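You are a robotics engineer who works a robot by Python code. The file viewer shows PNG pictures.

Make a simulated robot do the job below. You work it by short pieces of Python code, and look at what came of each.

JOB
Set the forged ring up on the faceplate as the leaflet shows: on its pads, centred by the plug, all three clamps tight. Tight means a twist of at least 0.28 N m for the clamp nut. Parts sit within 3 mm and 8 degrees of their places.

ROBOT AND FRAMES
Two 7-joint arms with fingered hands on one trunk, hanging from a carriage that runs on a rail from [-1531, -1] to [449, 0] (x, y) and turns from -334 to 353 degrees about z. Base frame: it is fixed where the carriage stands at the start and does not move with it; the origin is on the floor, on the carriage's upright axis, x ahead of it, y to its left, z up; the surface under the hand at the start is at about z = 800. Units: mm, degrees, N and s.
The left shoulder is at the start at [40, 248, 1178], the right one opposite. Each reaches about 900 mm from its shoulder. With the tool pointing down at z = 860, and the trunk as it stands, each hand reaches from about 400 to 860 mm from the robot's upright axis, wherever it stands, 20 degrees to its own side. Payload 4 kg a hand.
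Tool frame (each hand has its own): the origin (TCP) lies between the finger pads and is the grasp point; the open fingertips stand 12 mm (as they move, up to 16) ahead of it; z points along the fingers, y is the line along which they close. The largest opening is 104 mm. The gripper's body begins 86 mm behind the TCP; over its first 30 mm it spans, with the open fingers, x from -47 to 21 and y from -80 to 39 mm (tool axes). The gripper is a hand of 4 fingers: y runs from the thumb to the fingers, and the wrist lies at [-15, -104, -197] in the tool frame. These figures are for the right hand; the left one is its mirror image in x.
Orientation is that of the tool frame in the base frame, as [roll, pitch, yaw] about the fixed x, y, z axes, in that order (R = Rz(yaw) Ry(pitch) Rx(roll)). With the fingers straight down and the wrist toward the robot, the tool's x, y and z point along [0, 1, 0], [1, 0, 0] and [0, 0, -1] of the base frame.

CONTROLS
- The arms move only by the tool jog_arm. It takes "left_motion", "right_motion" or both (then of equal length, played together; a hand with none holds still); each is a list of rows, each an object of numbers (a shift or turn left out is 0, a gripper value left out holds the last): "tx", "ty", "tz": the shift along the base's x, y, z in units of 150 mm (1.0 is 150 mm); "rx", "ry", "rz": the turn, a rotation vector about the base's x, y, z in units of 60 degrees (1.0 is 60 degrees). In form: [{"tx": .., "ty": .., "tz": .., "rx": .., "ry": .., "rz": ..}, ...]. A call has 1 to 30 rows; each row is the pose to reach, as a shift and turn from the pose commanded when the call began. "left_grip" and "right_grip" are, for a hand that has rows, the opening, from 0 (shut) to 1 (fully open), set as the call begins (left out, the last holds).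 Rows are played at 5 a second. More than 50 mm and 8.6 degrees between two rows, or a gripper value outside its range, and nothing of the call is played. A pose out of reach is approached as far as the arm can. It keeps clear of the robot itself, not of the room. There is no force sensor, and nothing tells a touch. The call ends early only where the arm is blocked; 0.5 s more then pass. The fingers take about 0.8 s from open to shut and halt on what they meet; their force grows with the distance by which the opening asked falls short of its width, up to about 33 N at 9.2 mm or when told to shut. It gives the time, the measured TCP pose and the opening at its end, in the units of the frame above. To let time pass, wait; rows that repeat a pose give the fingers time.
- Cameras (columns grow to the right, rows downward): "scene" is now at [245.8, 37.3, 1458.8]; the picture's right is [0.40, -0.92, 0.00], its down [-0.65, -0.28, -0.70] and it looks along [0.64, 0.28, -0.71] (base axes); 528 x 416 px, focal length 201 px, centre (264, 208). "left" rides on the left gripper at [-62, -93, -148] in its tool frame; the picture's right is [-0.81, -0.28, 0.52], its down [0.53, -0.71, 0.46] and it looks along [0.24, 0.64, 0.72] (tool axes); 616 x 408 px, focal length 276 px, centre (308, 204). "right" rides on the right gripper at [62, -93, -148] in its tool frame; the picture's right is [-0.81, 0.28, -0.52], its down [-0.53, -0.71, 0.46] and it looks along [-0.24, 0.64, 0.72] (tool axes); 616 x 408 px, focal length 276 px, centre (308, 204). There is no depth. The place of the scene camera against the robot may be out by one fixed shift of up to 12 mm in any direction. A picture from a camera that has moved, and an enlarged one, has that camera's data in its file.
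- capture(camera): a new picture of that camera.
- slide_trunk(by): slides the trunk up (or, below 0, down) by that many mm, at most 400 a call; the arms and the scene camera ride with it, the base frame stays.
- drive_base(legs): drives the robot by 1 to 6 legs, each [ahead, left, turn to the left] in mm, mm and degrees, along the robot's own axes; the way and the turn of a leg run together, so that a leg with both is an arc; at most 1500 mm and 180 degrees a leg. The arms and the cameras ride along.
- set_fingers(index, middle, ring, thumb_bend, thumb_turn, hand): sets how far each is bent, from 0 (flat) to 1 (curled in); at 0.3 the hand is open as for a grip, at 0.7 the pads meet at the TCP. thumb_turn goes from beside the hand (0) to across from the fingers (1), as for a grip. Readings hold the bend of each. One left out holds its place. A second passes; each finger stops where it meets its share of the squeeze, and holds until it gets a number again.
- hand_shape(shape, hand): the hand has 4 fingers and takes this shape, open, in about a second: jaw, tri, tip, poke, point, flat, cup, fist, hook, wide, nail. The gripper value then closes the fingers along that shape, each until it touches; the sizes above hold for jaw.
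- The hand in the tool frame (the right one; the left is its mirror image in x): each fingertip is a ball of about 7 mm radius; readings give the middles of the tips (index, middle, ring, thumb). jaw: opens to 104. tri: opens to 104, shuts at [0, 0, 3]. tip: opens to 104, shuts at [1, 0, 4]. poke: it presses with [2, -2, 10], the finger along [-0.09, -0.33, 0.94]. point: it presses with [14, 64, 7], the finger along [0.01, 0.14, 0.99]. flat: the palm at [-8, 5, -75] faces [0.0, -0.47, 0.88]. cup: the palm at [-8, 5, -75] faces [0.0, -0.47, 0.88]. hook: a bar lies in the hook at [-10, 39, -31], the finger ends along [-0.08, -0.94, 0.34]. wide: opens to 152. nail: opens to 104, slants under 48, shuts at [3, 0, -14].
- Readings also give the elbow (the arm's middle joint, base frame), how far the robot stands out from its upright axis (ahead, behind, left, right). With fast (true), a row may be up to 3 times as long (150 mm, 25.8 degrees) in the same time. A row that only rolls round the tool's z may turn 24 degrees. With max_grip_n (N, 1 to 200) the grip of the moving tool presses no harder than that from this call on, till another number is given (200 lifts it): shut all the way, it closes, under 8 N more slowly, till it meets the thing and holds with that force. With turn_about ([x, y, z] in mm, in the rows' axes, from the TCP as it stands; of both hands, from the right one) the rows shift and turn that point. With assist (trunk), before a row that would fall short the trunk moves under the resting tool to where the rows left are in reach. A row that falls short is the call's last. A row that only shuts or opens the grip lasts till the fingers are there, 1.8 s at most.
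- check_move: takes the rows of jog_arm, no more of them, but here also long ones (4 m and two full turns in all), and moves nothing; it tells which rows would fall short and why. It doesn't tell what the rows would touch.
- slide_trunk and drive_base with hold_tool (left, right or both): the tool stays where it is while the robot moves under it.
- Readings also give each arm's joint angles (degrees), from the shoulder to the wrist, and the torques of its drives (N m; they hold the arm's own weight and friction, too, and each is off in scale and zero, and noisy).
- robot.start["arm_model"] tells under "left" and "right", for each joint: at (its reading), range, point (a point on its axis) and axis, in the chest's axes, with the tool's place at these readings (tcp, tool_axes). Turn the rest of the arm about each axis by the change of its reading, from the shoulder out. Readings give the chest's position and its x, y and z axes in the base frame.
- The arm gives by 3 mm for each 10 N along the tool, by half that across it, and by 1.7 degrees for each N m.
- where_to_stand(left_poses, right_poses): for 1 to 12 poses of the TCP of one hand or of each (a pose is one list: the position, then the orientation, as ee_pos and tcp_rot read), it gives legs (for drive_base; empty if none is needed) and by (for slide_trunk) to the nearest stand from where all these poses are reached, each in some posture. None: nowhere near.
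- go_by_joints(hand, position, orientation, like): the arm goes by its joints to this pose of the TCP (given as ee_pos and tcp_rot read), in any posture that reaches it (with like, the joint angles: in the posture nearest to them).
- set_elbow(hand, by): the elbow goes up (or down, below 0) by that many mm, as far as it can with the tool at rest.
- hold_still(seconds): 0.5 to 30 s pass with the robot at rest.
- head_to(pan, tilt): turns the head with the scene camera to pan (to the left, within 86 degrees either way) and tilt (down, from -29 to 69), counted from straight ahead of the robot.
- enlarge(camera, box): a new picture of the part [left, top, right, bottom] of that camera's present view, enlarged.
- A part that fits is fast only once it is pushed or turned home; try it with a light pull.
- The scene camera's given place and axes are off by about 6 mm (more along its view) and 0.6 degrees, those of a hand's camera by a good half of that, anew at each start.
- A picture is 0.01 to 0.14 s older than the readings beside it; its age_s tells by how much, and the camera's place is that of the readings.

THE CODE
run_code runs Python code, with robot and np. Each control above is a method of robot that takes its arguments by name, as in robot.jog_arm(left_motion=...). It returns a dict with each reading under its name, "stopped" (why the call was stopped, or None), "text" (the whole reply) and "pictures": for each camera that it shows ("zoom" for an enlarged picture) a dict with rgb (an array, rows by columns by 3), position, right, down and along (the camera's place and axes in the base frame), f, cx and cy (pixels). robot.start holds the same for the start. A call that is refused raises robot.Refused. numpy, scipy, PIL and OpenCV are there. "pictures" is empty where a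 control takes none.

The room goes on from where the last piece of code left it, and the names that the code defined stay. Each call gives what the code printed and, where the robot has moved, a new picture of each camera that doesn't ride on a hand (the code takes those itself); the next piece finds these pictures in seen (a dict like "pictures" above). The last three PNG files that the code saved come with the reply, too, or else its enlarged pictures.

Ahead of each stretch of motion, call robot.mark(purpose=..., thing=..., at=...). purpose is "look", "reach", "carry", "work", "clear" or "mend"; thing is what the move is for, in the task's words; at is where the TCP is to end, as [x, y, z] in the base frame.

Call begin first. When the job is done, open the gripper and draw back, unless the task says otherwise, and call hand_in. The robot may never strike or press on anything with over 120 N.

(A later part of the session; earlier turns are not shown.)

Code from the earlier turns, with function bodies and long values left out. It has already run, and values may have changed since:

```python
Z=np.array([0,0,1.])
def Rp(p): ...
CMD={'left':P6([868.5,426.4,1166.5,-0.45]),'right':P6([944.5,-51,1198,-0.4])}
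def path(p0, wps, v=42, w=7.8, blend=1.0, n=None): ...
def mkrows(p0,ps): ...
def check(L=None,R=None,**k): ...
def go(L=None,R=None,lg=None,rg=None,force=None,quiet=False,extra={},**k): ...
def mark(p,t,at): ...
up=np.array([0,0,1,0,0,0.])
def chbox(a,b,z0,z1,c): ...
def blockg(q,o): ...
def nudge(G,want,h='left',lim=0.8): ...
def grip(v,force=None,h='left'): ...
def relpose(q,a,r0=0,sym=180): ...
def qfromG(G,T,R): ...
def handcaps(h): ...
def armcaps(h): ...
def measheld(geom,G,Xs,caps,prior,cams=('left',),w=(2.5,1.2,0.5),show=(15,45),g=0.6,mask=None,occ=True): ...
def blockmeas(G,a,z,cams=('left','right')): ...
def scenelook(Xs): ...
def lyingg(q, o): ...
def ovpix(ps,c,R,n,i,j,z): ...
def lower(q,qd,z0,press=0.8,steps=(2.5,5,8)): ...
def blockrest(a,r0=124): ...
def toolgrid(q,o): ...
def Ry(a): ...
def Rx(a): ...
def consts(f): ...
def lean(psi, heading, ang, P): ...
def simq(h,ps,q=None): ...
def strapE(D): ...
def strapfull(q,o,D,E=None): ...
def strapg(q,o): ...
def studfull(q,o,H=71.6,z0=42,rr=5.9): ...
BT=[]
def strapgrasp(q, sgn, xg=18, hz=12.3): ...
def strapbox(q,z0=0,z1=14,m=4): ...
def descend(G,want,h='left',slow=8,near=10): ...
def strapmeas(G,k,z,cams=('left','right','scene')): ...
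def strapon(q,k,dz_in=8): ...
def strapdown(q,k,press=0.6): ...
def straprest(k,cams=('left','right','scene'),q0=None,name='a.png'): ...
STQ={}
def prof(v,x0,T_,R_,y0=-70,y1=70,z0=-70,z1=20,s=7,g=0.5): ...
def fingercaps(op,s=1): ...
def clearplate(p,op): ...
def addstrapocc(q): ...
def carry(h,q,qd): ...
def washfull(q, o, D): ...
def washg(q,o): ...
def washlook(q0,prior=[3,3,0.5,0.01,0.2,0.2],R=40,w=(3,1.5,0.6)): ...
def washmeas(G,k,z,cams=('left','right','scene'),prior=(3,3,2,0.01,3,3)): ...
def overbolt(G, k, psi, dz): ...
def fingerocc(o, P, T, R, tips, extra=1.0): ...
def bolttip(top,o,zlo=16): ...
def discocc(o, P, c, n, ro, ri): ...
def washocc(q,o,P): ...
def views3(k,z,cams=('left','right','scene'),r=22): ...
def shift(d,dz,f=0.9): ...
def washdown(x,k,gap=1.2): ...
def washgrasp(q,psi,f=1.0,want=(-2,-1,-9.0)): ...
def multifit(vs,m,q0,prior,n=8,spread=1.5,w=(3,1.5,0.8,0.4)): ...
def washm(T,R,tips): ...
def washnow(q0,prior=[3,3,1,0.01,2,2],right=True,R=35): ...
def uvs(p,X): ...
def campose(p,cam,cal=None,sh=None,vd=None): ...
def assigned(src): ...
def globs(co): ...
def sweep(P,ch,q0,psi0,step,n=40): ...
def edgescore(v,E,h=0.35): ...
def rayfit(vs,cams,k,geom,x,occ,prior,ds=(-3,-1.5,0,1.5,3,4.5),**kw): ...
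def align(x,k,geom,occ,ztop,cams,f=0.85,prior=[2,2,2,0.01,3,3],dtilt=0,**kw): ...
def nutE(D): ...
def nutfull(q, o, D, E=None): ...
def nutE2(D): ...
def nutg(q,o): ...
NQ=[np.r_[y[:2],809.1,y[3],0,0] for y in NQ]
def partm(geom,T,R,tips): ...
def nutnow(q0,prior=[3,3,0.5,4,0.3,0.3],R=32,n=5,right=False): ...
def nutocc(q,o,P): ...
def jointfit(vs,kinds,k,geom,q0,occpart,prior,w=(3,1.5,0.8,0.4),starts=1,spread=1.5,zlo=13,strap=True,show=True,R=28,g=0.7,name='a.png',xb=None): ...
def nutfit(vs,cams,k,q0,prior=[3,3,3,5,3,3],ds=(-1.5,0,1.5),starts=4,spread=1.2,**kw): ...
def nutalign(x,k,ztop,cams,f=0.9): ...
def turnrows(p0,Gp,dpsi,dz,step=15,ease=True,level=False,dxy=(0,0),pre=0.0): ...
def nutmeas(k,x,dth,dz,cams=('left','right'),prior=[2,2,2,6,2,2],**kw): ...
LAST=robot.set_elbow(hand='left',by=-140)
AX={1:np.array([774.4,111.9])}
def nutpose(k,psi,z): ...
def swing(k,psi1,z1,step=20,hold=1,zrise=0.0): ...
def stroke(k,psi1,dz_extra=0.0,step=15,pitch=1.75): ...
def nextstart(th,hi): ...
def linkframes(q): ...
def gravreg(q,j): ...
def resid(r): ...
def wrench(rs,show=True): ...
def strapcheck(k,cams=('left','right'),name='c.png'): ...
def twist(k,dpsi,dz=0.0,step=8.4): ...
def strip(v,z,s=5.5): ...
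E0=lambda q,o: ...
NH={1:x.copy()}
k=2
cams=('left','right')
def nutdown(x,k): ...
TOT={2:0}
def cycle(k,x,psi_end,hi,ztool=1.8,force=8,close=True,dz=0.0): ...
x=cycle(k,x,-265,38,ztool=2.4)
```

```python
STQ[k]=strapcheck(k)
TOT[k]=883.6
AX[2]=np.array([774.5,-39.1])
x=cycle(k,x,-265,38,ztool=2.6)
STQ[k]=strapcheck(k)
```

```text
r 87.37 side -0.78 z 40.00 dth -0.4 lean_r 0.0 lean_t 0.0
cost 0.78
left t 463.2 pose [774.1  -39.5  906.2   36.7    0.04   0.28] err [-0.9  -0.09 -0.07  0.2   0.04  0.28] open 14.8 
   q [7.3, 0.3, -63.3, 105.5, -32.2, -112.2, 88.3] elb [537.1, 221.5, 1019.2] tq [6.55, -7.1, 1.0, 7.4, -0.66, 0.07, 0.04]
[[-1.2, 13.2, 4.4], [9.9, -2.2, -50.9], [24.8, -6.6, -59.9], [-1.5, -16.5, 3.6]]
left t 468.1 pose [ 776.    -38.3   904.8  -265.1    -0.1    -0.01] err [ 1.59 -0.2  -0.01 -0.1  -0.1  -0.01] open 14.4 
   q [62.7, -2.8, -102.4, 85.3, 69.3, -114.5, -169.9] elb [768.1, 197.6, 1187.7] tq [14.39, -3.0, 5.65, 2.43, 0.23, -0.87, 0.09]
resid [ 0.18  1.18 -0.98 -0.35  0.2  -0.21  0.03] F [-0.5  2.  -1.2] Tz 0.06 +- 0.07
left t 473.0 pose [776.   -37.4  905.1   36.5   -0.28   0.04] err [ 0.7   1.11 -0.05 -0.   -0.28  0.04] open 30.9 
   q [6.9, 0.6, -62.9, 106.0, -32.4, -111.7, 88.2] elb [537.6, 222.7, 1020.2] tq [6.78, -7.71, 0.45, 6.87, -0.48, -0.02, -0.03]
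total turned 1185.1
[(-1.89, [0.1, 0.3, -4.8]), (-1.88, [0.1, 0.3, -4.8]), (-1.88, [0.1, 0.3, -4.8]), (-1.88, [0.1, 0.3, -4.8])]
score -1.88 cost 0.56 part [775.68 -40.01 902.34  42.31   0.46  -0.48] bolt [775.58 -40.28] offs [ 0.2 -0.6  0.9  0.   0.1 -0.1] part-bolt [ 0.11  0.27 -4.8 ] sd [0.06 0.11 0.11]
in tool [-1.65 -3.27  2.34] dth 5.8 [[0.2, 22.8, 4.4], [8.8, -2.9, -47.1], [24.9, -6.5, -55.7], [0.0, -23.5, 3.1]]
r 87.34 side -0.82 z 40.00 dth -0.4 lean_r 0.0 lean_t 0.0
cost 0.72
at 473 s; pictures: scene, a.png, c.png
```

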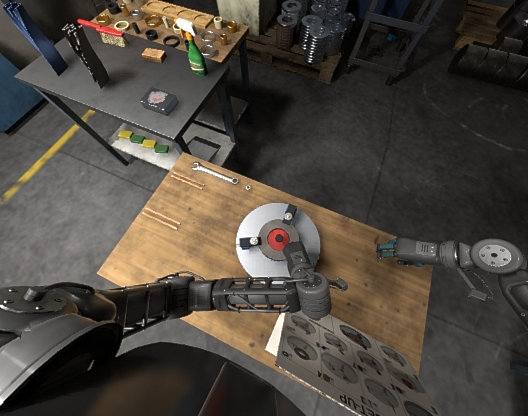

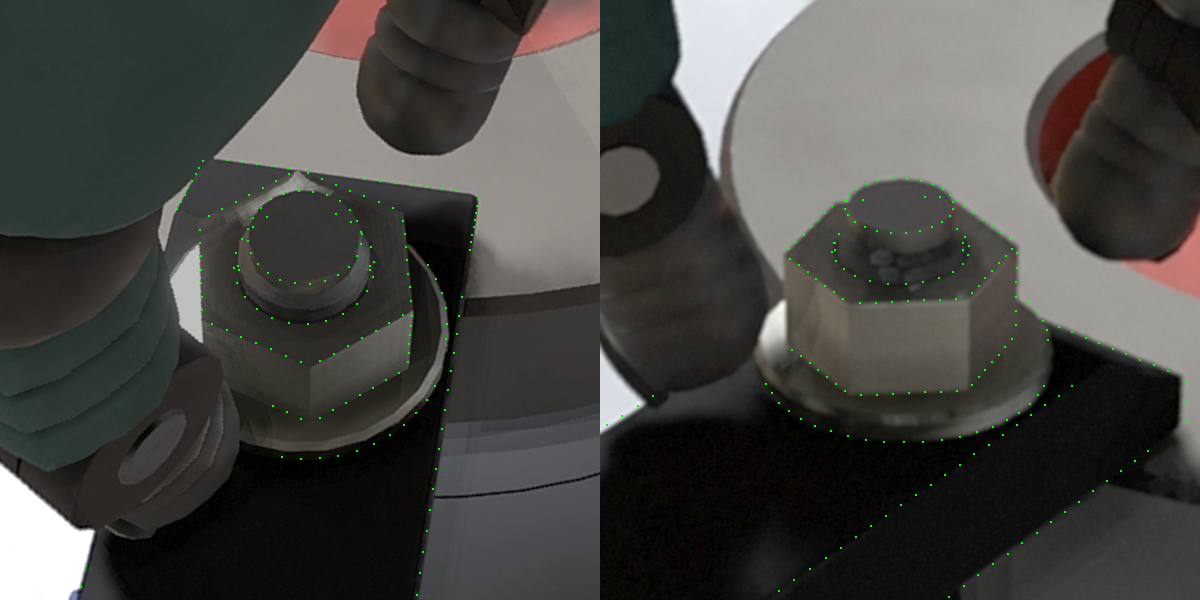

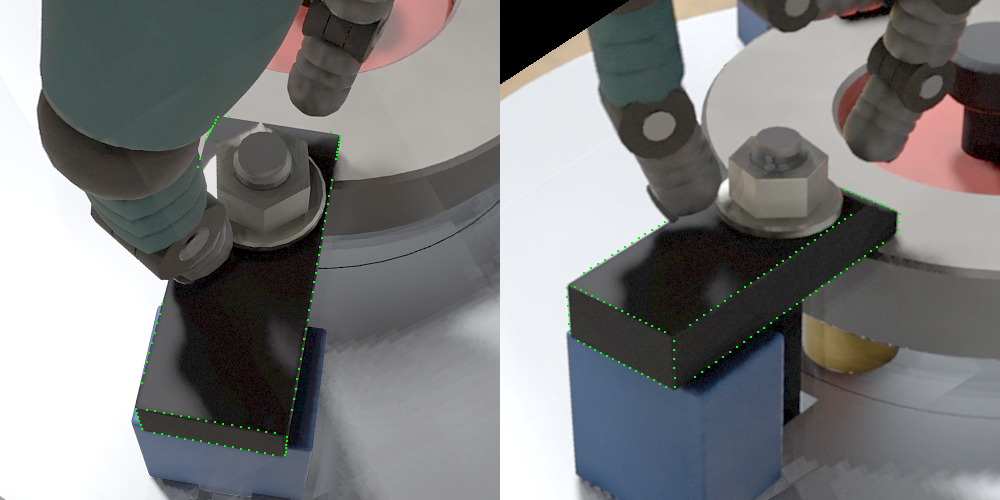

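```python
AX[2]=np.array([773.9,-40.3]); TOT[k]=1183.7
grip(0,12); p0=CMD['left'][3]
stroke(k,p0-266,0.4); wrench(LAST); print(LAST['left_fingertips'])
x[2]=901.2
x=nutmeas(k,x,-266,0,prior=[2,2,2,10,2,2])
```

```text
left t 474.5 pose [775.7  -37.7  904.6   36.5   -0.04   0.22] err [ 0.4   0.81 -0.55  0.   -0.04  0.22] open 13.7 
   q [7.0, 0.6, -63.0, 105.9, -32.3, -111.8, 88.0] elb [537.6, 222.7, 1020.2] tq [6.8, -7.69, 0.63, 7.61, -0.67, 0.06, -0.01]
[[-0.9, 12.4, 4.2], [9.0, -3.0, -53.3], [24.7, -6.7, -60.9], [0.1, -16.2, 3.5]]
left t 478.7 pose [ 772.4   -40.    903.6  -229.6    -0.12    0.29] err [-0.85 -0.46 -0.66 -0.1  -0.12  0.29] open 12.2 
   q [64.3, -1.6, -100.3, 77.8, 87.7, -106.6, -144.1] elb [773.3, 203.9, 1196.7] tq [15.26, -1.96, 5.13, 1.56, 0.11, -1.1, 0.05]
resid [-0.1   1.9  -1.56 -1.   -0.2  -0.55 -0.01] F [ 0.2  3.5 -2.1] Tz -0.10 +- 0.06
[[-0.9, 12.4, 4.2], [8.7, -2.1, -59.0], [24.5, -3.7, -64.6], [-2.4, -17.0, 2.4]]
[(-2.16, [0.0, 0.0, -6.0]), (-2.16, [0.0, 0.1, -6.0]), (-2.16, [0.0, 0.0, -6.0]), (-2.15, [0.0, 0.0, -6.0])]
score -2.16 cost 0.57 part [ 775.6   -38.92  901.17 -216.82    0.34   -0.23] bolt [775.57 -38.96] offs [-0.8 -0.4 -0.9 -0.1  0.1 -0.1] part-bolt [ 0.03  0.04 -5.98] sd [0.1  0.11 0.13]
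in tool [-0.54 -0.78  3.54] dth 12.7 [[-0.9, 12.4, 4.2], [8.7, -2.1, -59.0], [24.5, -3.7, -64.6], [-2.4, -17.0, 2.4]]
at 479 s; pictures: scene, a.png
```

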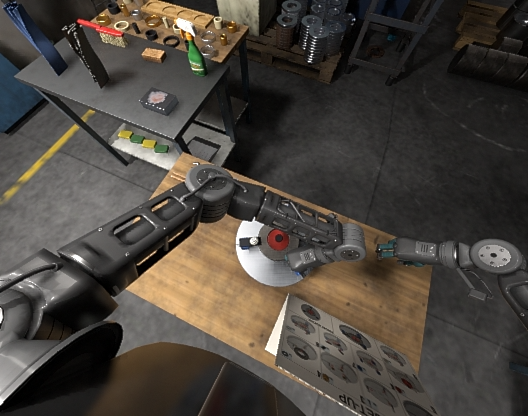

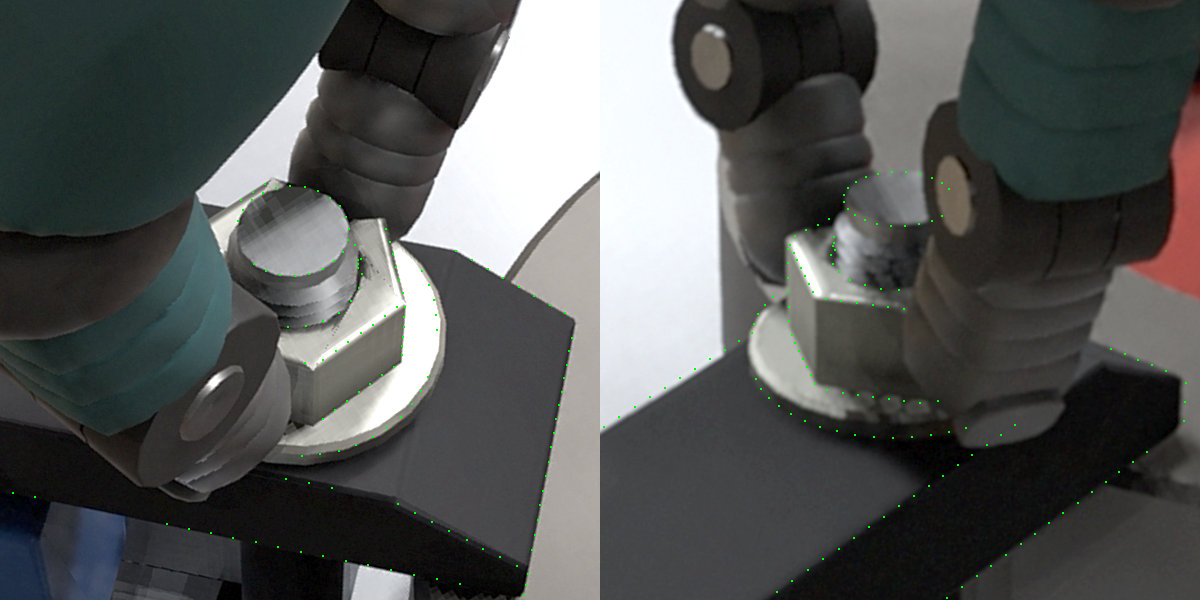

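```python
NH[2]=x.copy(); BT[2][:2]=x[:2]; BT[1][:2]=NH[1][:2]
qN=NQ[2].copy(); qN[3]-=60; gN=np.r_[qN[:2],799.15+12.8,qN[3],0,0]
c=CMD['left'].copy()
mark('clear','second nut',(c+up*30)[:3])
grip(32/104,200)
W=[c+up*30,np.r_[880,95,935,-125,0,0],np.r_[975,228,880,-40,0,0],gN+up*22]
check(L=W)
ps=path(CMD['left'],W); print(len(ps)); print(np.c_[ps,simq('left',ps)].round(0)[::3])
```

```text
left t 480.1 pose [ 773.4   -39.7   903.7  -229.6    -0.06    0.08] err [ 0.15 -0.16 -0.56 -0.1  -0.06  0.08] open 30.2 
   q [64.2, -1.5, -100.3, 77.8, 87.6, -106.5, -143.9] elb [771.8, 204.0, 1195.7] tq [15.51, -3.7, 7.0, 2.35, 0.36, -0.6, 0.02]
[[-0.1, 22.8, 4.3], [8.6, -3.5, -45.9], [25.5, -7.2, -56.4], [-1.7, -23.2, 2.4]]
{'left': 30} every row is in reach
left fingertips at the last pose, as now bent (base frame): [[1013.0, 239.0, 830.0], [990.0, 256.0, 881.0], [993.0, 273.0, 890.0], [968.0, 255.0, 831.0]]
30
[[ 773.  -39.  914. -229.    0.    0.   65.   -2. -100.   79.   88. -107. -143.    0.  773.  208. 1201.]
 [ 791.  -17.  934. -212.    0.    0.   65.    5.  -94.   81.   93. -106. -132.    0.  777.  247. 1203.]
 [ 815.   13.  935. -189.    0.    0.   63.   14.  -89.   82.   97. -100. -119.    0.  770.  296. 1198.]
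 [ 838.   42.  935. -166.    0.    0.   61.   23.  -84.   84.  100.  -92. -106.    0.  756.  346. 1195.]
 [ 862.   72.  935. -143.    0.    0.   59.   31.  -80.   87.  101.  -82.  -93.    0.  735.  392. 1194.]
 [ 886.  103.  932. -120.    0.    0.   56.   40.  -77.   91.  101.  -71.  -79.    0.  708.  433. 1196.]
 [ 911.  139.  917.  -97.    0.    0.   52.   47.  -75.   93.   98.  -58.  -65.    0.  679.  464. 1199.]
 [ 937.  175.  902.  -74.    0.    0.   49.   52.  -74.   95.   90.  -45.  -45.    0.  656.  486. 1203.]
 [ 963.  211.  887.  -51.    0.    0.   47.   55.  -74.   95.   74.  -36.  -16.    0.  640.  497. 1204.]
 [ 985.  240.  852.  -28.    0.    0.   39.   52.  -68.   92.   47.  -35.   18.    0.  629.  488. 1178.]]
at 480 s; pictures: scene
```

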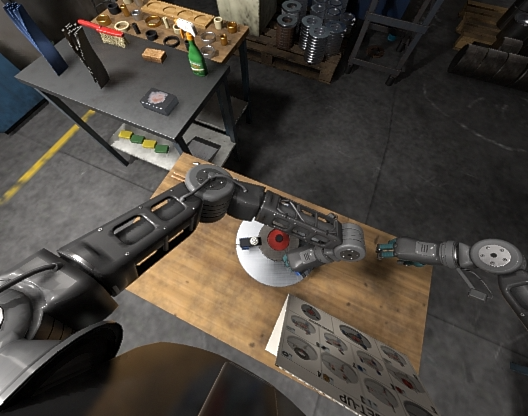

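```python
mark('reach','third nut',gN[:3])
go(L=W)
q,G,vl=nutnow(qN)
STQ[2]=strapcheck(2,('right','scene'))
```

```text
left t 486.7 pose [990.1  248.3  833.7  -20.3    0.03   0.09] err [-1.06  0.92 -0.25  0.03  0.03  0.09] open 30.2 
   q [40.6, 52.3, -73.0, 90.6, 38.0, -34.4, 34.4] elb [636.4, 486.7, 1175.2] tq [14.19, 5.8, 7.01, 2.88, -0.15, 0.62, 0.0]
cost 0.93 [990.61 247.06 808.85 -20.26   0.01   0.08] [0.27 0.07 0.43 0.79 0.29 0.28]
in tool [-1.27  0.87 24.32] axis lean [-0.01  0.2 ] tool-CMD [-0.97  1.21 -0.78  0.2  -0.07 -0.1 ]
r 87.58 side -0.81 z 40.00 dth -0.2 lean_r 0.0 lean_t 0.0
cost 0.32
at 487 s; pictures: scene, a.png, c.png
```

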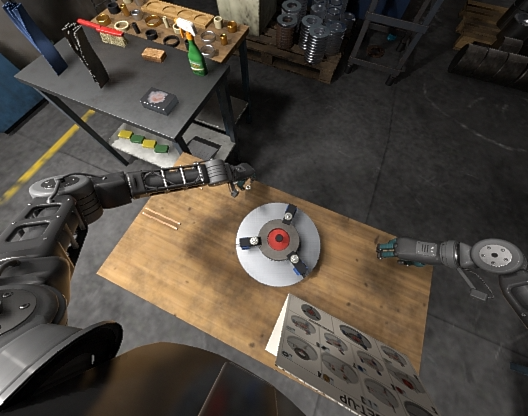

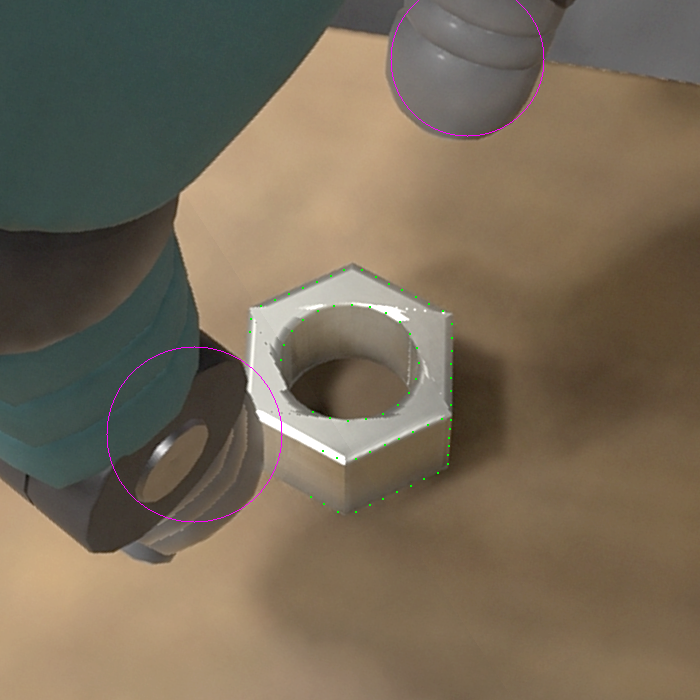

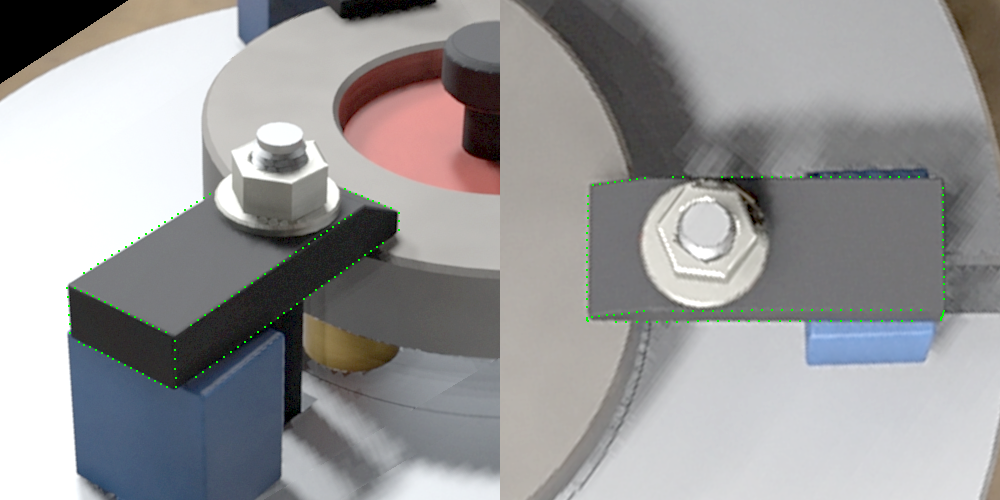

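```python
t=descend(G,[0,-1.0,2.5]); t[2]=811.8
go(L=np.array([t+up*13,t+up*6,t+up*2,t]))
wrench(LAST)
grip(0,8)
go(L=np.array([t+up*7,t+up*15]))
print(LAST['left_fingertips'])
q,G,vl=nutnow(q+up*15,[3,3,3,5,6,6])
k=0
Gn=(np.array([0.0,-1.1,3.2]),G[1])
for ps0 in (62,70,78):
    h=overbolt(Gn,k,ps0,14.0); h[4:]*=0.6; h[:3]=BT[k]+Z*14-Rp(h)@Gn[0]
    c=CMD['left'].copy()
    W=[c+up*22+np.r_[-2,-6,0,3,0,0],np.r_[935,115,930,ps0-25,h[4:]],h+up*4,h]
    ps=path(CMD['left'],W)
    rows=np.vstack([ps[::2],[h],turnrows(h,np.array([0,-1,8.]),-302,-12,24,level=True)])
    print(ps0,robot.check_move(left_motion=mkrows(c,rows))['text'][:200])
```

```text
left t 488.0 pose [992.6  246.1  812.4  -20.3   -0.09   0.03] err [ 0.13  0.56  0.6   0.03 -0.09  0.03] open 30.3 
   q [39.5, 50.0, -73.2, 87.0, 36.9, -32.4, 34.1] elb [640.3, 474.2, 1166.7] tq [12.9, 5.7, 6.05, 2.74, -0.08, 0.32, 0.03]
resid [-0.8  -0.07 -1.13 -0.59  0.03 -0.25 -0.03] F [ 0.1  0.1 -2.6] Tz 0.00 +- 0.07
left t 488.7 pose [992.6  245.8  812.8  -20.4   -0.06   0.13] err [ 0.13  0.26  1.   -0.07 -0.06  0.13] open 11.6 
   q [39.6, 50.0, -73.3, 87.0, 37.1, -32.5, 34.0] elb [643.4, 475.5, 1169.5] tq [12.36, 5.41, 6.03, 2.2, -0.21, 0.39, 0.09]
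[[-0.6, 15.4, 4.9], [8.6, -3.5, -45.9], [25.5, -7.2, -56.4], [0.6, -15.9, 5.2]]
left t 489.6 pose [992.5 244.4 826.3 -20.3  -0.   -0. ] err [ 0.03 -1.14 -0.5   0.03 -0.   -0.  ] open 13.3 
   q [40.1, 51.2, -72.8, 89.3, 37.6, -34.0, 34.1] elb [637.7, 480.8, 1172.8] tq [14.19, 6.01, 7.01, 2.66, -0.1, 0.64, 0.02]
[[-1.6, 13.9, 4.1], [7.5, -3.4, -51.9], [25.3, -7.3, -62.3], [-0.3, -15.4, 2.9]]
cost 0.42 [991.45 245.8  823.74 -20.89   0.29   0.3 ] [0.74 0.12 1.05 1.3  1.23 1.21]
in tool [-0.61 -1.35  1.87] axis lean [-0.14  0.5 ] tool-CMD [ 0.45  0.37 -1.18  0.19 -0.01 -0.12]
62 every row is in reach
left fingertips at the last pose, as now bent (base frame): [[901.0, 51.0, 908.0], [902.0, 31.0, 965.0], [889.0, 20.0, 974.0], [915.0, 25.0, 909.0]]
70 every row is in reach
left fingertips at the last pose, as now bent (base frame): [[899.0, 50.0, 908.0], [903.0, 31.0, 965.0], [892.0, 17.0, 974.0], [917.0, 26.0, 909.0]]
78 every row is in reach
left fingertips at the last pose, as now bent (base frame): [[898.0, 48.0, 908.0], [904.0, 30.0, 965.0], [895.0, 15.0, 974.0], [918.0, 28.0, 909.0]]
at 490 s; pictures: scene, a.png
```

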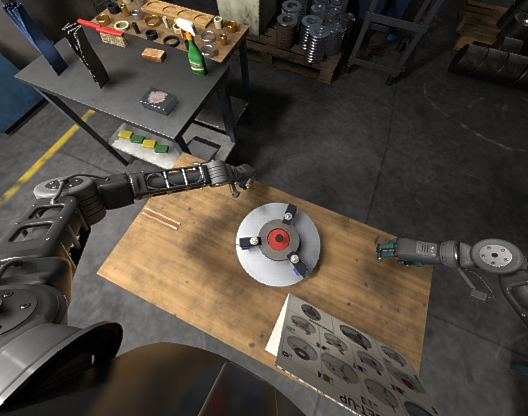

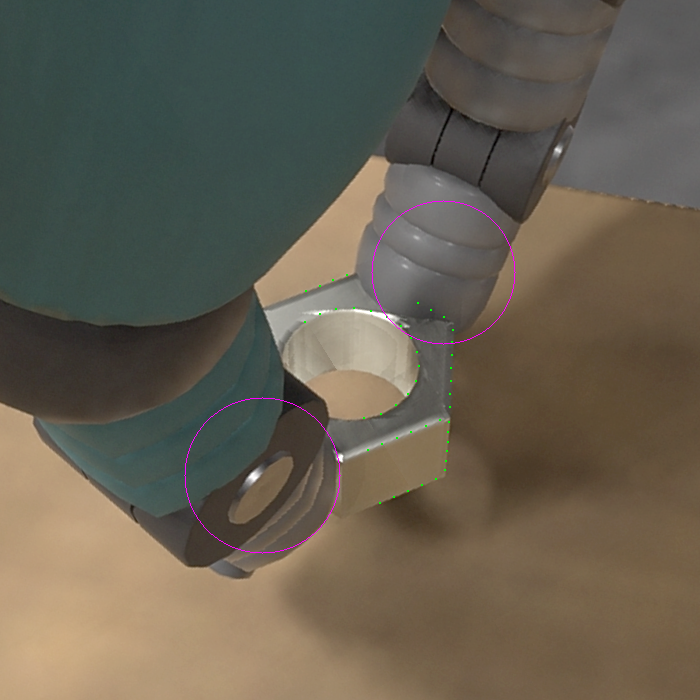

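```python
h=overbolt(Gn,k,38,14.0); h[4:]*=0.6; h[:3]=BT[k]+Z*14-Rp(h)@Gn[0]; h[:2]-=(1.0,0.5)
W=[c+up*22+np.r_[-2,-6,0,3,0,0],np.r_[935,115,930,20,h[4:]],h+up*4,h]
mark('carry','third nut',(h-up*13)[:3])
go(L=W,v=36)
STQ[0]=strapcheck(0,('right',))
vs=views3(k,BT[k][2]+14,cams)
x=nutfit(vs,cams,k,np.r_[BT[k]+Z*14,38,0,0],starts=7,spread=1.6,ds=(-3,-1.5,0,1.5,3))
```

```text
left t 492.0 pose [905.8   36.7  923.3   37.9    0.29  -0.53] err [-1.94 -0.57 -1.27 -0.1   0.17 -0.25] open 13.5 
   q [35.2, 16.1, -67.9, 101.5, 1.3, -108.7, 99.2] elb [678.5, 309.7, 1086.2] tq [13.38, -2.14, 4.86, 5.63, -0.66, -0.04, 0.04]
r 88.56 side 0.00 z 40.00 dth 2.1 lean_r 0.0 lean_t 0.0
cost 0.49
[(-1.9, [-0.3, 0.8, 13.7]), (-1.9, [-0.3, 0.8, 13.7]), (-1.9, [-0.3, 0.8, 13.7]), (-1.9, [-0.3, 0.8, 13.7]), (-1.9, [-0.3, 0.8, 13.7]), (-1.89, [-0.3, 0.8, 13.7])]
score -1.90 cost 0.49 part [908.02  38.14 921.05  37.51  -0.26   0.69] bolt [908.35  37.34] offs [-0.4 -1.2  1.5 -0.1  0.1 -0.3] part-bolt [-0.32  0.8  13.68] sd [0.11 0.15 0.15]
at 492 s; pictures: scene, c.png, a.png
```

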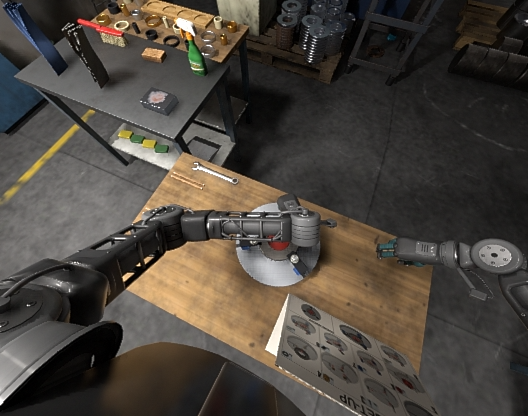

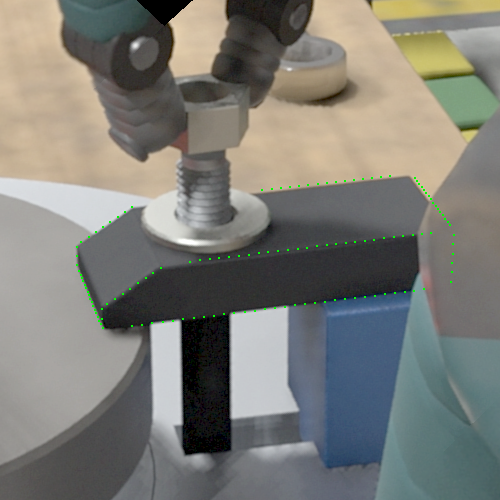

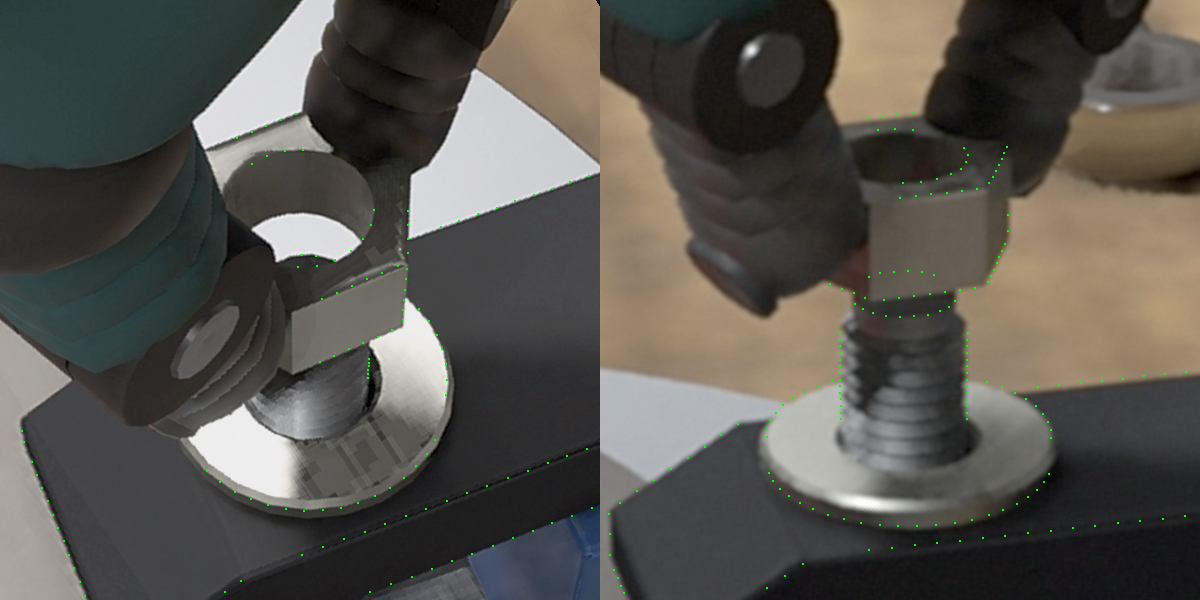

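```python
x=nutalign(x,k,11.3,cams,f=0.5)
```

```text
left t 492.8 pose [906.8   36.7  922.3   38.     0.15  -0.52] err [-1.1  -0.17  0.11  0.    0.03 -0.23] open 13.6 
   q [35.2, 16.1, -68.0, 101.2, 1.2, -108.4, 99.2] elb [679.6, 309.7, 1083.4] tq [13.09, -2.27, 5.04, 5.93, -0.62, -0.12, 0.04]
[(-1.93, [0.3, 0.6, 12.0]), (-1.93, [0.3, 0.6, 12.0]), (-1.93, [0.3, 0.6, 12.0]), (-1.93, [0.3, 0.6, 12.0])]
score -1.94 cost 0.54 part [908.57  37.83 919.42  36.82  -0.52   0.43] bolt [908.27  37.31] offs [-0.1 -0.3 -0.8 -0.1  0.1 -0.2] part-bolt [ 0.29  0.52 12.06] sd [0.1  0.15 0.15]
at 493 s; pictures: scene, a.png
```

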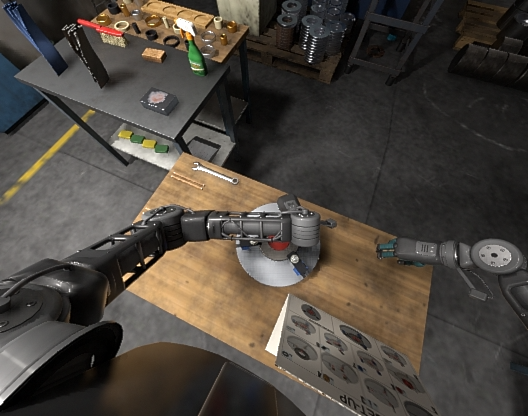

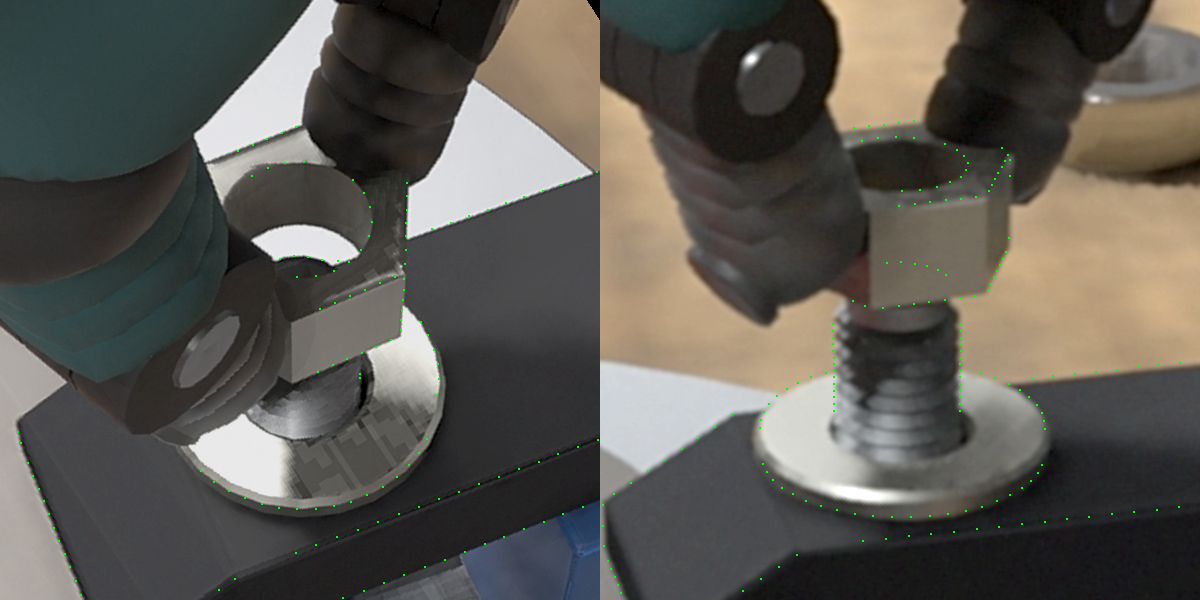

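```python
x[7]+=0.3
x=nutdown(x,k)
```

```text
left t 494.7 pose [909.1   35.4  911.4   38.     0.07  -0.58] err [ 1.45 -1.28  1.72  0.   -0.05 -0.29] open 14.7 
   q [34.6, 15.8, -68.3, 99.6, 0.6, -106.7, 99.6] elb [676.6, 310.7, 1088.0] tq [11.79, -2.4, 4.88, 4.46, -0.51, 0.22, 0.05]
resid [-1.53  0.25 -0.29 -1.41  0.16  0.3  -0.01] F [ 1.8 -0.4 -4.4] Tz -0.03 +- 0.07
[(-1.83, [2.2, -0.1, 0.7]), (-1.82, [2.4, -0.1, 0.6]), (-1.82, [2.4, -0.1, 0.6]), (-1.81, [1.4, 0.1, 0.6])]
score -1.83 cost 0.50 part [909.87  37.1  908.01  38.77   0.     0.98] bolt [907.88  37.1 ] offs [-0.1 -0.5 -0.3 -0.1  0.1 -0.2] part-bolt [1.99 0.   0.65] sd [0.11 0.15 0.15]
in tool [-0.54 -0.79  2.7 ] dth 0.8 [[-1.6, 13.9, 4.1], [8.7, -2.1, -59.1], [24.6, -3.2, -65.6], [-0.3, -15.4, 2.9]]
at 495 s; pictures: scene, a.png
```

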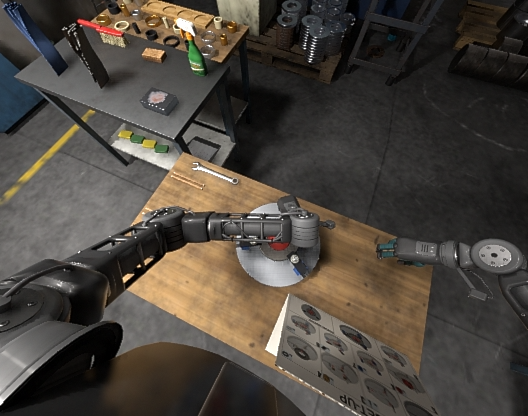

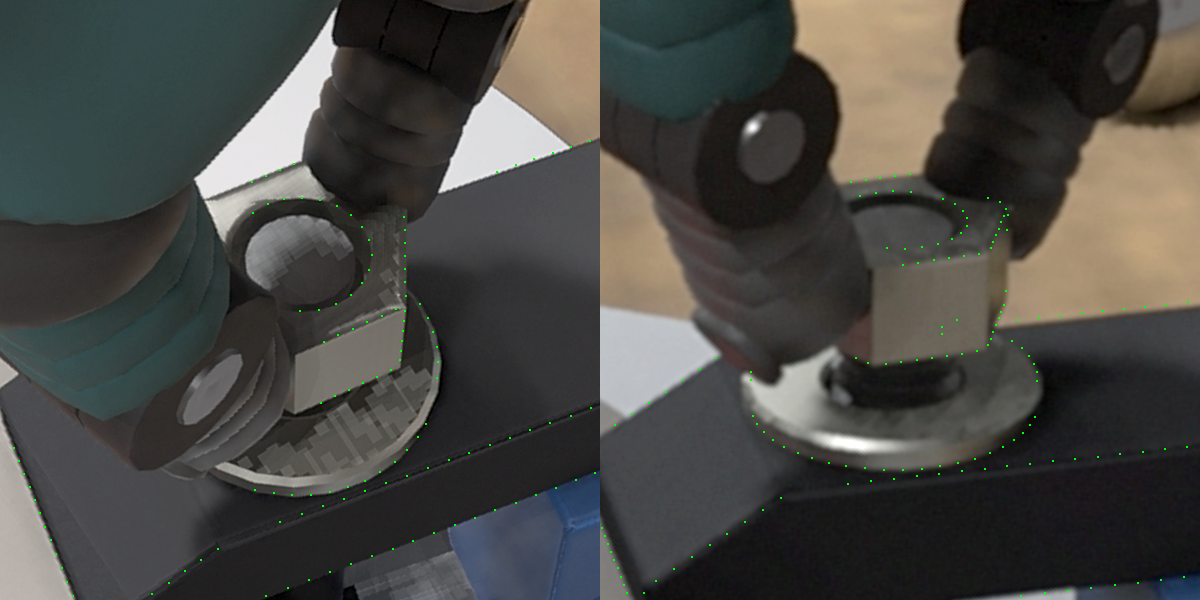

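```python
AX[0]=np.array([906.3,36.0]); TOT[0]=0
mark('work','third nut',np.r_[BT[k][:2],904])
x=cycle(k,x,-233,72,ztool=2.2,close=False,dz=0.3)
```

```text
left t 499.2 pose [ 906.1    37.    909.8  -233.4     0.04    0.28] err [ 0.4   0.2   1.14 -0.4   0.04  0.28] open 15.1 
   q [72.1, 2.2, -104.0, 62.6, 87.4, -105.7, -168.8] elb [792.0, 228.0, 1237.2] tq [17.85, -1.54, 5.52, 0.4, 0.14, -0.48, 0.05]
resid [-0.73  0.49 -0.48 -0.44  0.09  0.18 -0.01] F [-0.2  0.2 -2. ] Tz 0.05 +- 0.07
left t 504.7 pose [905.4   37.4  909.    68.5   -0.11  -0.28] err [-1.27  0.47  0.1   0.   -0.11 -0.28] open 31.5 
   q [53.4, 11.3, -85.2, 87.1, 31.6, -115.2, 140.6] elb [749.3, 278.8, 1151.9] tq [15.78, -2.27, 6.46, 3.93, -0.37, -0.41, -0.02]
total turned 271.0
[(-2.08, [-0.0, 0.2, -0.7]), (-2.08, [-0.0, 0.3, -0.8]), (-2.08, [0.0, 0.2, -0.7]), (-2.07, [0.0, 0.1, -0.6])]
score -2.07 cost 0.61 part [908.89  36.98 906.72  67.6    0.45   0.06] bolt [908.87  36.84] offs [-0.7  0.3 -1.  -0.3  0.2  0.1] part-bolt [ 0.02  0.14 -0.64] sd [0.09 0.16 0.2 ]
in tool [-0.28 -1.06  2.35] dth -0.9 [[-0.4, 22.5, 3.4], [9.2, -3.8, -48.0], [24.9, -7.1, -56.1], [0.2, -23.9, 2.7]]
at 505 s; pictures: scene, a.png
```

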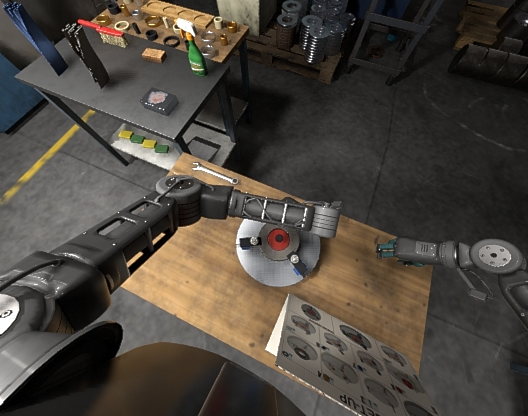

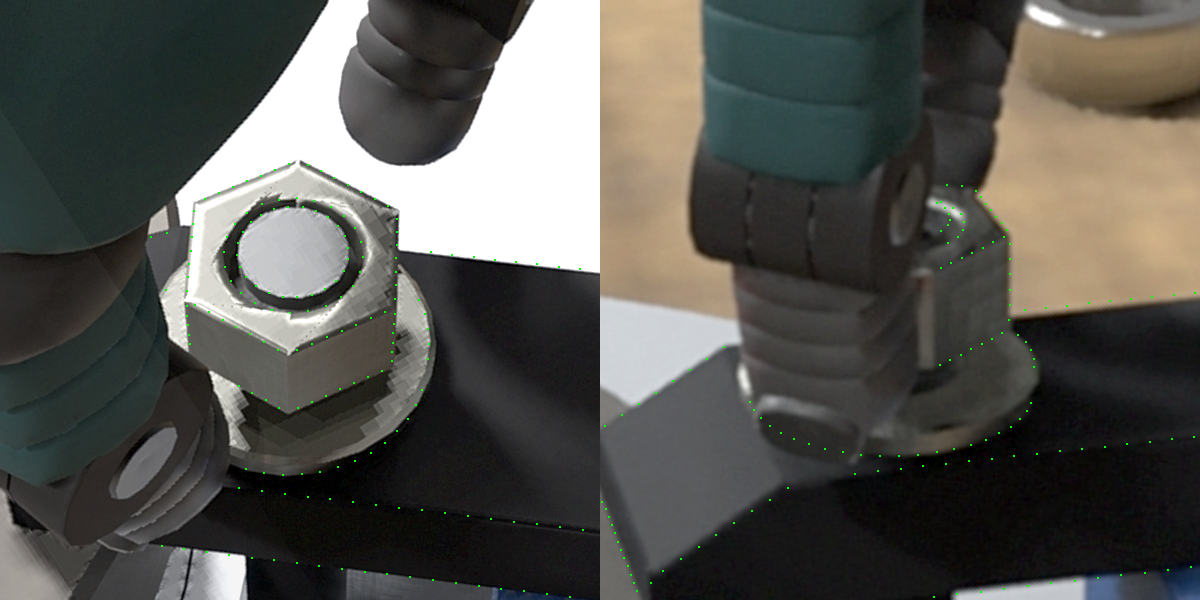

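```python
AX[0]=np.array([905.9,36.0])
for zt in (2.0,2.2,2.5):
    z0=x[2]
    x=cycle(k,x,-232.5,72,ztool=zt)
    if not(0.9<z0-x[2]<2.0) or np.linalg.norm(x[:2]-BT[k][:2])>2.5: print('look'); break
STQ[k]=strapcheck(k)
```

```text
left t 506.2 pose [905.4   37.1  909.    68.4   -0.17  -0.15] err [-1.27  0.17  0.1  -0.1  -0.17 -0.15] open 13.0 
   q [53.4, 11.3, -85.1, 87.1, 31.6, -115.2, 140.4] elb [749.3, 278.8, 1151.9] tq [15.92, -3.15, 6.63, 3.82, -0.37, -0.52, 0.07]
[[-0.5, 14.7, 4.1], [8.6, -3.1, -53.6], [24.7, -6.5, -61.2], [0.0, -14.1, 2.9]]
left t 511.8 pose [ 905.3    37.2   907.9  -232.5     0.18    0.26] err [ 0.01  0.41  0.47 -0.    0.18  0.26] open 13.0 
   q [78.0, -0.1, -114.4, 62.1, 98.1, -99.4, -168.5] elb [801.7, 215.8, 1263.9] tq [18.84, -0.43, 5.67, 0.13, 0.04, -0.83, 0.05]
resid [ 0.07  1.07 -0.06  0.42 -0.02 -0.17 -0.01] F [-0.3  0.8  0.3] Tz -0.03 +- 0.06
left t 517.1 pose [905.9   37.   908.    69.1    0.15  -0.16] err [-0.36  0.07  0.74  0.1   0.15 -0.16] open 29.0 
   q [53.9, 11.1, -85.8, 86.9, 32.5, -115.3, 141.4] elb [746.5, 275.6, 1152.3] tq [16.03, -3.23, 6.55, 3.63, -0.43, -0.45, 0.0]
total turned 572.0
[(-2.05, [0.1, -0.1, -1.9]), (-2.04, [0.1, 0.0, -2.0]), (-2.04, [0.0, 0.0, -2.1]), (-2.03, [0.1, 0.0, -2.1])]
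score -2.05 cost 0.67 part [909.09  36.79 905.45  71.54   1.03   1.08] bolt [909.   36.9] offs [-0.7  0.5 -1.2 -0.5  0.3  0.1] part-bolt [ 0.09 -0.11 -1.91] sd [0.09 0.15 0.19]
in tool [-1.33 -0.94  2.4 ] dth 2.5 [[0.1, 22.4, 3.3], [7.2, -3.8, -47.1], [25.4, -7.6, -56.4], [-0.2, -24.3, 2.6]]
left t 518.6 pose [906.    37.1  907.6   69.     0.19  -0.07] err [-0.26  0.17  0.34  0.    0.19 -0.07] open 13.5 
   q [53.9, 11.1, -85.8, 86.8, 32.5, -115.2, 141.3] elb [746.5, 275.6, 1152.3] tq [16.25, -2.99, 6.64, 3.94, -0.41, -0.6, 0.04]
[[-1.6, 13.2, 4.0], [8.1, -2.6, -53.6], [25.6, -7.1, -61.6], [-0.3, -16.1, 3.0]]
left t 524.4 pose [ 906.5   37.1  905.9 -232.6   -0.1   -0.2] err [ 1.21  0.31  0.11 -0.1  -0.1  -0.2 ] open 14.0 
   q [81.9, -1.6, -120.6, 62.9, -75.6, 95.6, 11.1] elb [801.2, 209.0, 1279.6] tq [19.62, -0.79, 5.4, -0.96, 0.04, 0.7, 0.03]
resid [ 0.1   0.26 -0.2  -0.17 -0.02  0.04 -0.03] F [ 0.   0.3 -0.1] Tz -0.02 +- 0.06
left t 530.8 pose [906.9   37.4  905.8   69.3   -0.15   0.16] err [ 0.64  0.47 -0.39  0.3  -0.15  0.16] open 30.9 
   q [71.0, 9.2, -106.0, 86.2, 55.0, -103.8, 153.5] elb [792.4, 267.0, 1228.5] tq [16.89, -1.58, 6.69, 1.82, -0.34, -0.6, 0.06]
total turned 873.5
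[(-1.96, [0.1, 0.3, -3.9]), (-1.96, [0.1, 0.3, -3.9]), (-1.96, [0.1, 0.3, -3.9]), (-1.96, [0.1, 0.4, -4.0])]
score -1.97 cost 0.75 part [908.95  36.68 903.52  71.61   0.95  -0.81] bolt [908.8   36.44] offs [-0.7  1.2 -1.5 -0.5  0.3  0.3] part-bolt [ 0.14  0.24 -3.85] sd [0.09 0.17 0.22]
in tool [ 0.06 -0.79  3.11] dth 2.6 [[-0.4, 23.2, 3.7], [8.6, -3.5, -46.8], [25.1, -7.5, -55.8], [-0.8, -24.0, 2.7]]
left t 531.9 pose [906.4   37.3  905.6   69.     0.07   0.19] err [ 0.14  0.37 -0.59  0.    0.07  0.19] open 14.1 
   q [71.0, 9.3, -106.1, 86.4, 54.9, -103.8, 153.3] elb [787.6, 268.0, 1227.6] tq [16.88, -2.0, 7.02, 2.02, -0.35, -0.6, 0.0]
[[-1.5, 12.1, 3.9], [9.0, -3.4, -50.5], [25.1, -7.5, -57.8], [-0.3, -16.9, 3.2]]
left t 537.2 pose [ 904.9    37.    904.8  -232.6     0.08    0.06] err [-0.39  0.21  0.08 -0.1   0.08  0.06] open 14.1 
   q [80.3, -1.1, -118.5, 62.6, -77.9, 96.7, 11.3] elb [801.0, 209.4, 1274.3] tq [18.64, -0.78, 5.34, -1.01, 0.08, 0.74, 0.09]
resid [-0.82  0.45 -0.35 -0.45  0.02  0.08  0.03] F [-0.2  0.8 -0.9] Tz 0.05 +- 0.06
left hand would fall short: row 12, 13, 14, 15, 16, 17, 18 (row 12: joint 5, 7 at its end (1 is at the shoulder); short by 2.0 mm and 4.0 degrees; another posture of the arm reaches the last pose; with assist the robot looks for a place from which the rows are in reach)
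left fingertips at the last pose, as now bent (base frame): [[912.0, 49.0, 900.0], [897.0, 38.0, 963.0], [882.0, 42.0, 970.0], [902.0, 22.0, 901.0]]
Traceback (most recent call last):
  File "code251", line 5, in <module>
    x=cycle(k,x,-232.5,72,ztool=zt)
  File "code240", line 14, in cycle
    if 'every row is in reach' not in r['text']: print(r['text']); raise RuntimeError('reach')
                                                                   ^^^^^^^^^^^^^^^^^^^^^^^^^^^
RuntimeError: reach
at 537 s; pictures: scene, a.png
```

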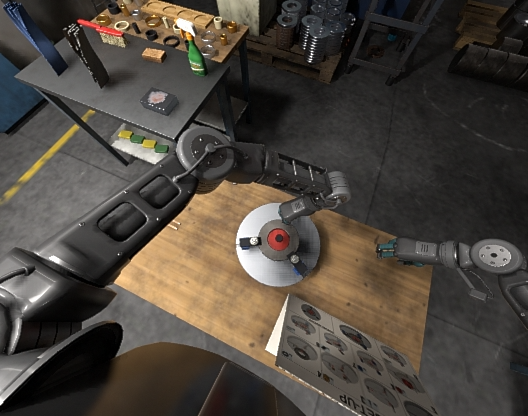

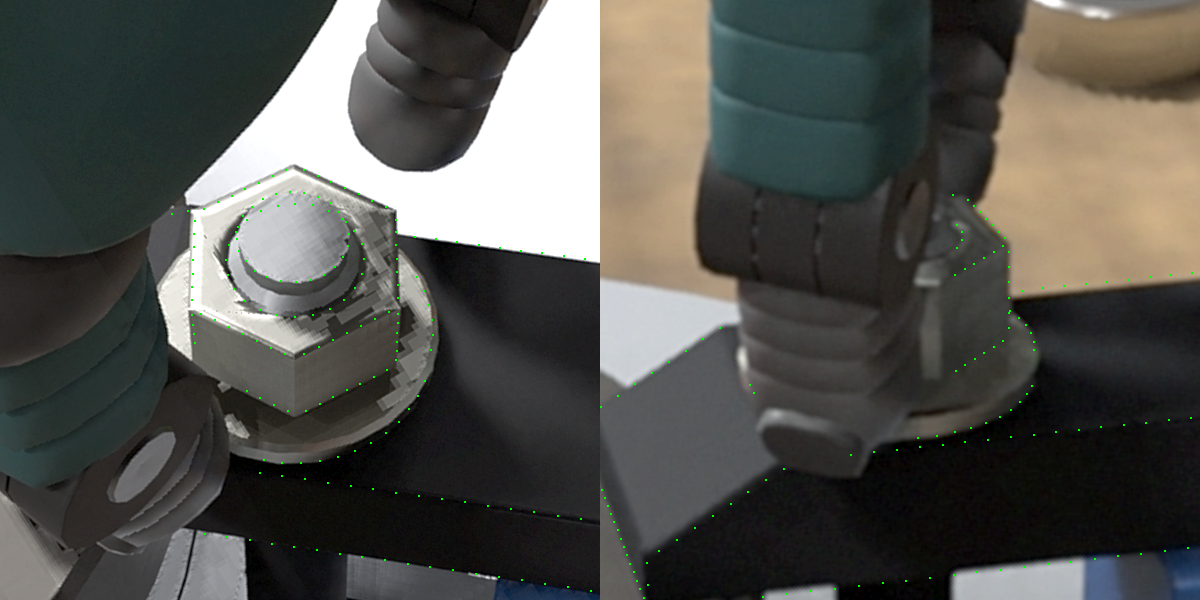

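```python
c=CMD['left'].copy(); print(c,TOT)
rows=swing(k,c[3]-280,c[2]-1.3,10,hold=0)
r=robot.check_move(left_motion=mkrows(c,rows)); print(r['text'][:330]); print(rows[:,3].round(0))
rows=swing(k,c[3]+280,c[2],10,hold=0)
r=robot.check_move(left_motion=mkrows(c,rows)); print(r['text'][:330]); print(rows[:,3].round(0))
chest=np.array(LAST['chest position'])
rows=swing(k,c[3]-200,c[2]-1.3,20,hold=0)
print(np.c_[rows,simq('left',rows)].round(0))
```

```text
[ 905.29   36.79  904.72 -232.5     0.     -0.  ] {2: 1183.7, 0: np.float64(1175.0)}
left hand would fall short: row 22, 23, 24, 25, 26, 27, 28, 29 (row 22: joint 3, 5 at its end (1 is at the shoulder); short by 2.0 mm and 7.0 degrees; another posture of the arm reaches the last pose; with assist the robot looks for a place from which the rows are in reach)
left fingertips at the last pose, as now bent (base fra
[-238. -248. -258. -268. -278. -288. -298. -308. -318. -328. -338. -348. -358. -368. -378. -388. -398. -408. -418. -428. -438. -448. -458. -468. -478. -488. -498. -508. -512.]
every row is in reach
left fingertips at the last pose, as now bent (base frame): [[916.0, 46.0, 900.0], [899.0, 41.0, 963.0], [885.0, 51.0, 970.0], [897.0, 24.0, 901.0]]
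[-228. -218. -208. -198. -188. -178. -168. -158. -148. -138. -128. -118. -108.  -98.  -88.  -78.  -68.  -58.  -48.  -38.  -28.  -18.   -8.    2.   12.   22.   32.   42.   48.]
[[ 905.   37.  905. -242.    0.   -0.   82.   -2. -120.   65.  -82.   96.    5.    0.  799.  208. 1279.]
 [ 906.   37.  905. -262.    0.   -0.   85.   -2. -124.   73.  -89.   93.   -6.    0.  802.  209. 1294.]
 [ 906.   37.  904. -282.    0.   -0.   88.   -2. -127.   82.  -98.   88.  -15.    0.  805.  213. 1313.]
 [ 906.   37.  904. -302.    0.   -0.   92.   -1. -131.   91. -107.   82.  -24.    0.  807.  221. 1333.]
 [ 907.   37.  904. -322.    0.   -0.   97.    0. -136.   99. -117.   73.  -32.    0.  807.  229. 1356.]
 [ 907.   36.  904. -342.    0.   -0.  101.    2. -141.  105. -129.   62.  -39.    0.  806.  237. 1379.]
 [ 907.   36.  904. -362.    0.   -0.  104.    4. -146.  109. -143.   51.  -45.    0.  804.  253. 1393.]
 [ 907.   36.  904. -382.    0.   -0.  104.   10. -147.  110. -157.   40.  -57.    0.  801.  289. 1392.]
 [ 907.   35.  904. -402.    0.   -0.  101.   18. -144.  107. -164.   26.  -76.    0.  795.  332. 1377.]
 [ 906.   35.  903. -422.    0.   -0.  101.   20. -145.  103. -164.    9.  -94.    0.  792.  341. 1376.]
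 [ 906.   35.  903. -432.    0.   -0.  102.   18. -146.   99. -164.   -0. -100.    0.  794.  333. 1380.]]
at 537 s; pictures: scene
```

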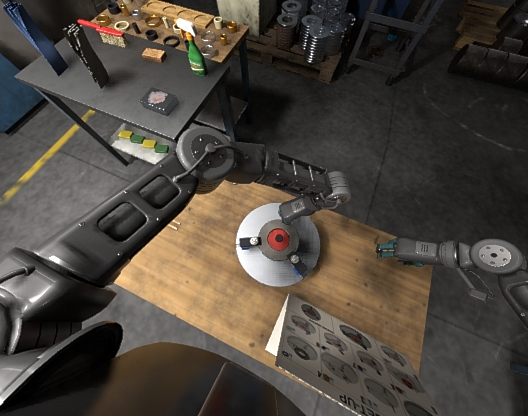

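```python
TOT[0]=1168.5
stroke(k,-292.5,0.2); wrench(LAST); TOT[0]+=60
x[2]=902.1; x[3]=-290.5
for st in (20,15,12):
    rows=swing(k,9.5,904.6,step=st,zrise=1.0)
    print(st,len(rows),robot.check_move(left_motion=mkrows(CMD['left'],rows))['text'][:200])
```

```text
left t 538.7 pose [ 906.2    37.6   904.1  -292.7     0.22    0.02] err [-0.08  0.68 -0.53 -0.2   0.22  0.02] open 13.5 
   q [83.4, 4.3, -120.8, 87.2, -111.2, 92.9, -21.8] elb [806.8, 243.5, 1288.6] tq [17.62, -0.03, 6.8, 0.34, -0.2, 0.51, 0.12]
resid [-0.18  0.7   0.21  0.13  0.14 -0.11  0.06] F [-0.2 -0.3 -0.4] Tz 0.11 +- 0.07
20 18 every row is in reach
left fingertips at the last pose, as now bent (base frame): [[920.0, 37.0, 900.0], [903.0, 45.0, 963.0], [899.0, 60.0, 970.0], [891.0, 32.0, 901.0]]
15 23 every row is in reach
left fingertips at the last pose, as now bent (base frame): [[920.0, 37.0, 900.0], [903.0, 45.0, 963.0], [899.0, 60.0, 970.0], [891.0, 32.0, 901.0]]
12 28 every row is in reach
left fingertips at the last pose, as now bent (base frame): [[920.0, 37.0, 900.0], [903.0, 45.0, 963.0], [899.0, 60.0, 970.0], [891.0, 32.0, 901.0]]
at 539 s; pictures: scene
```

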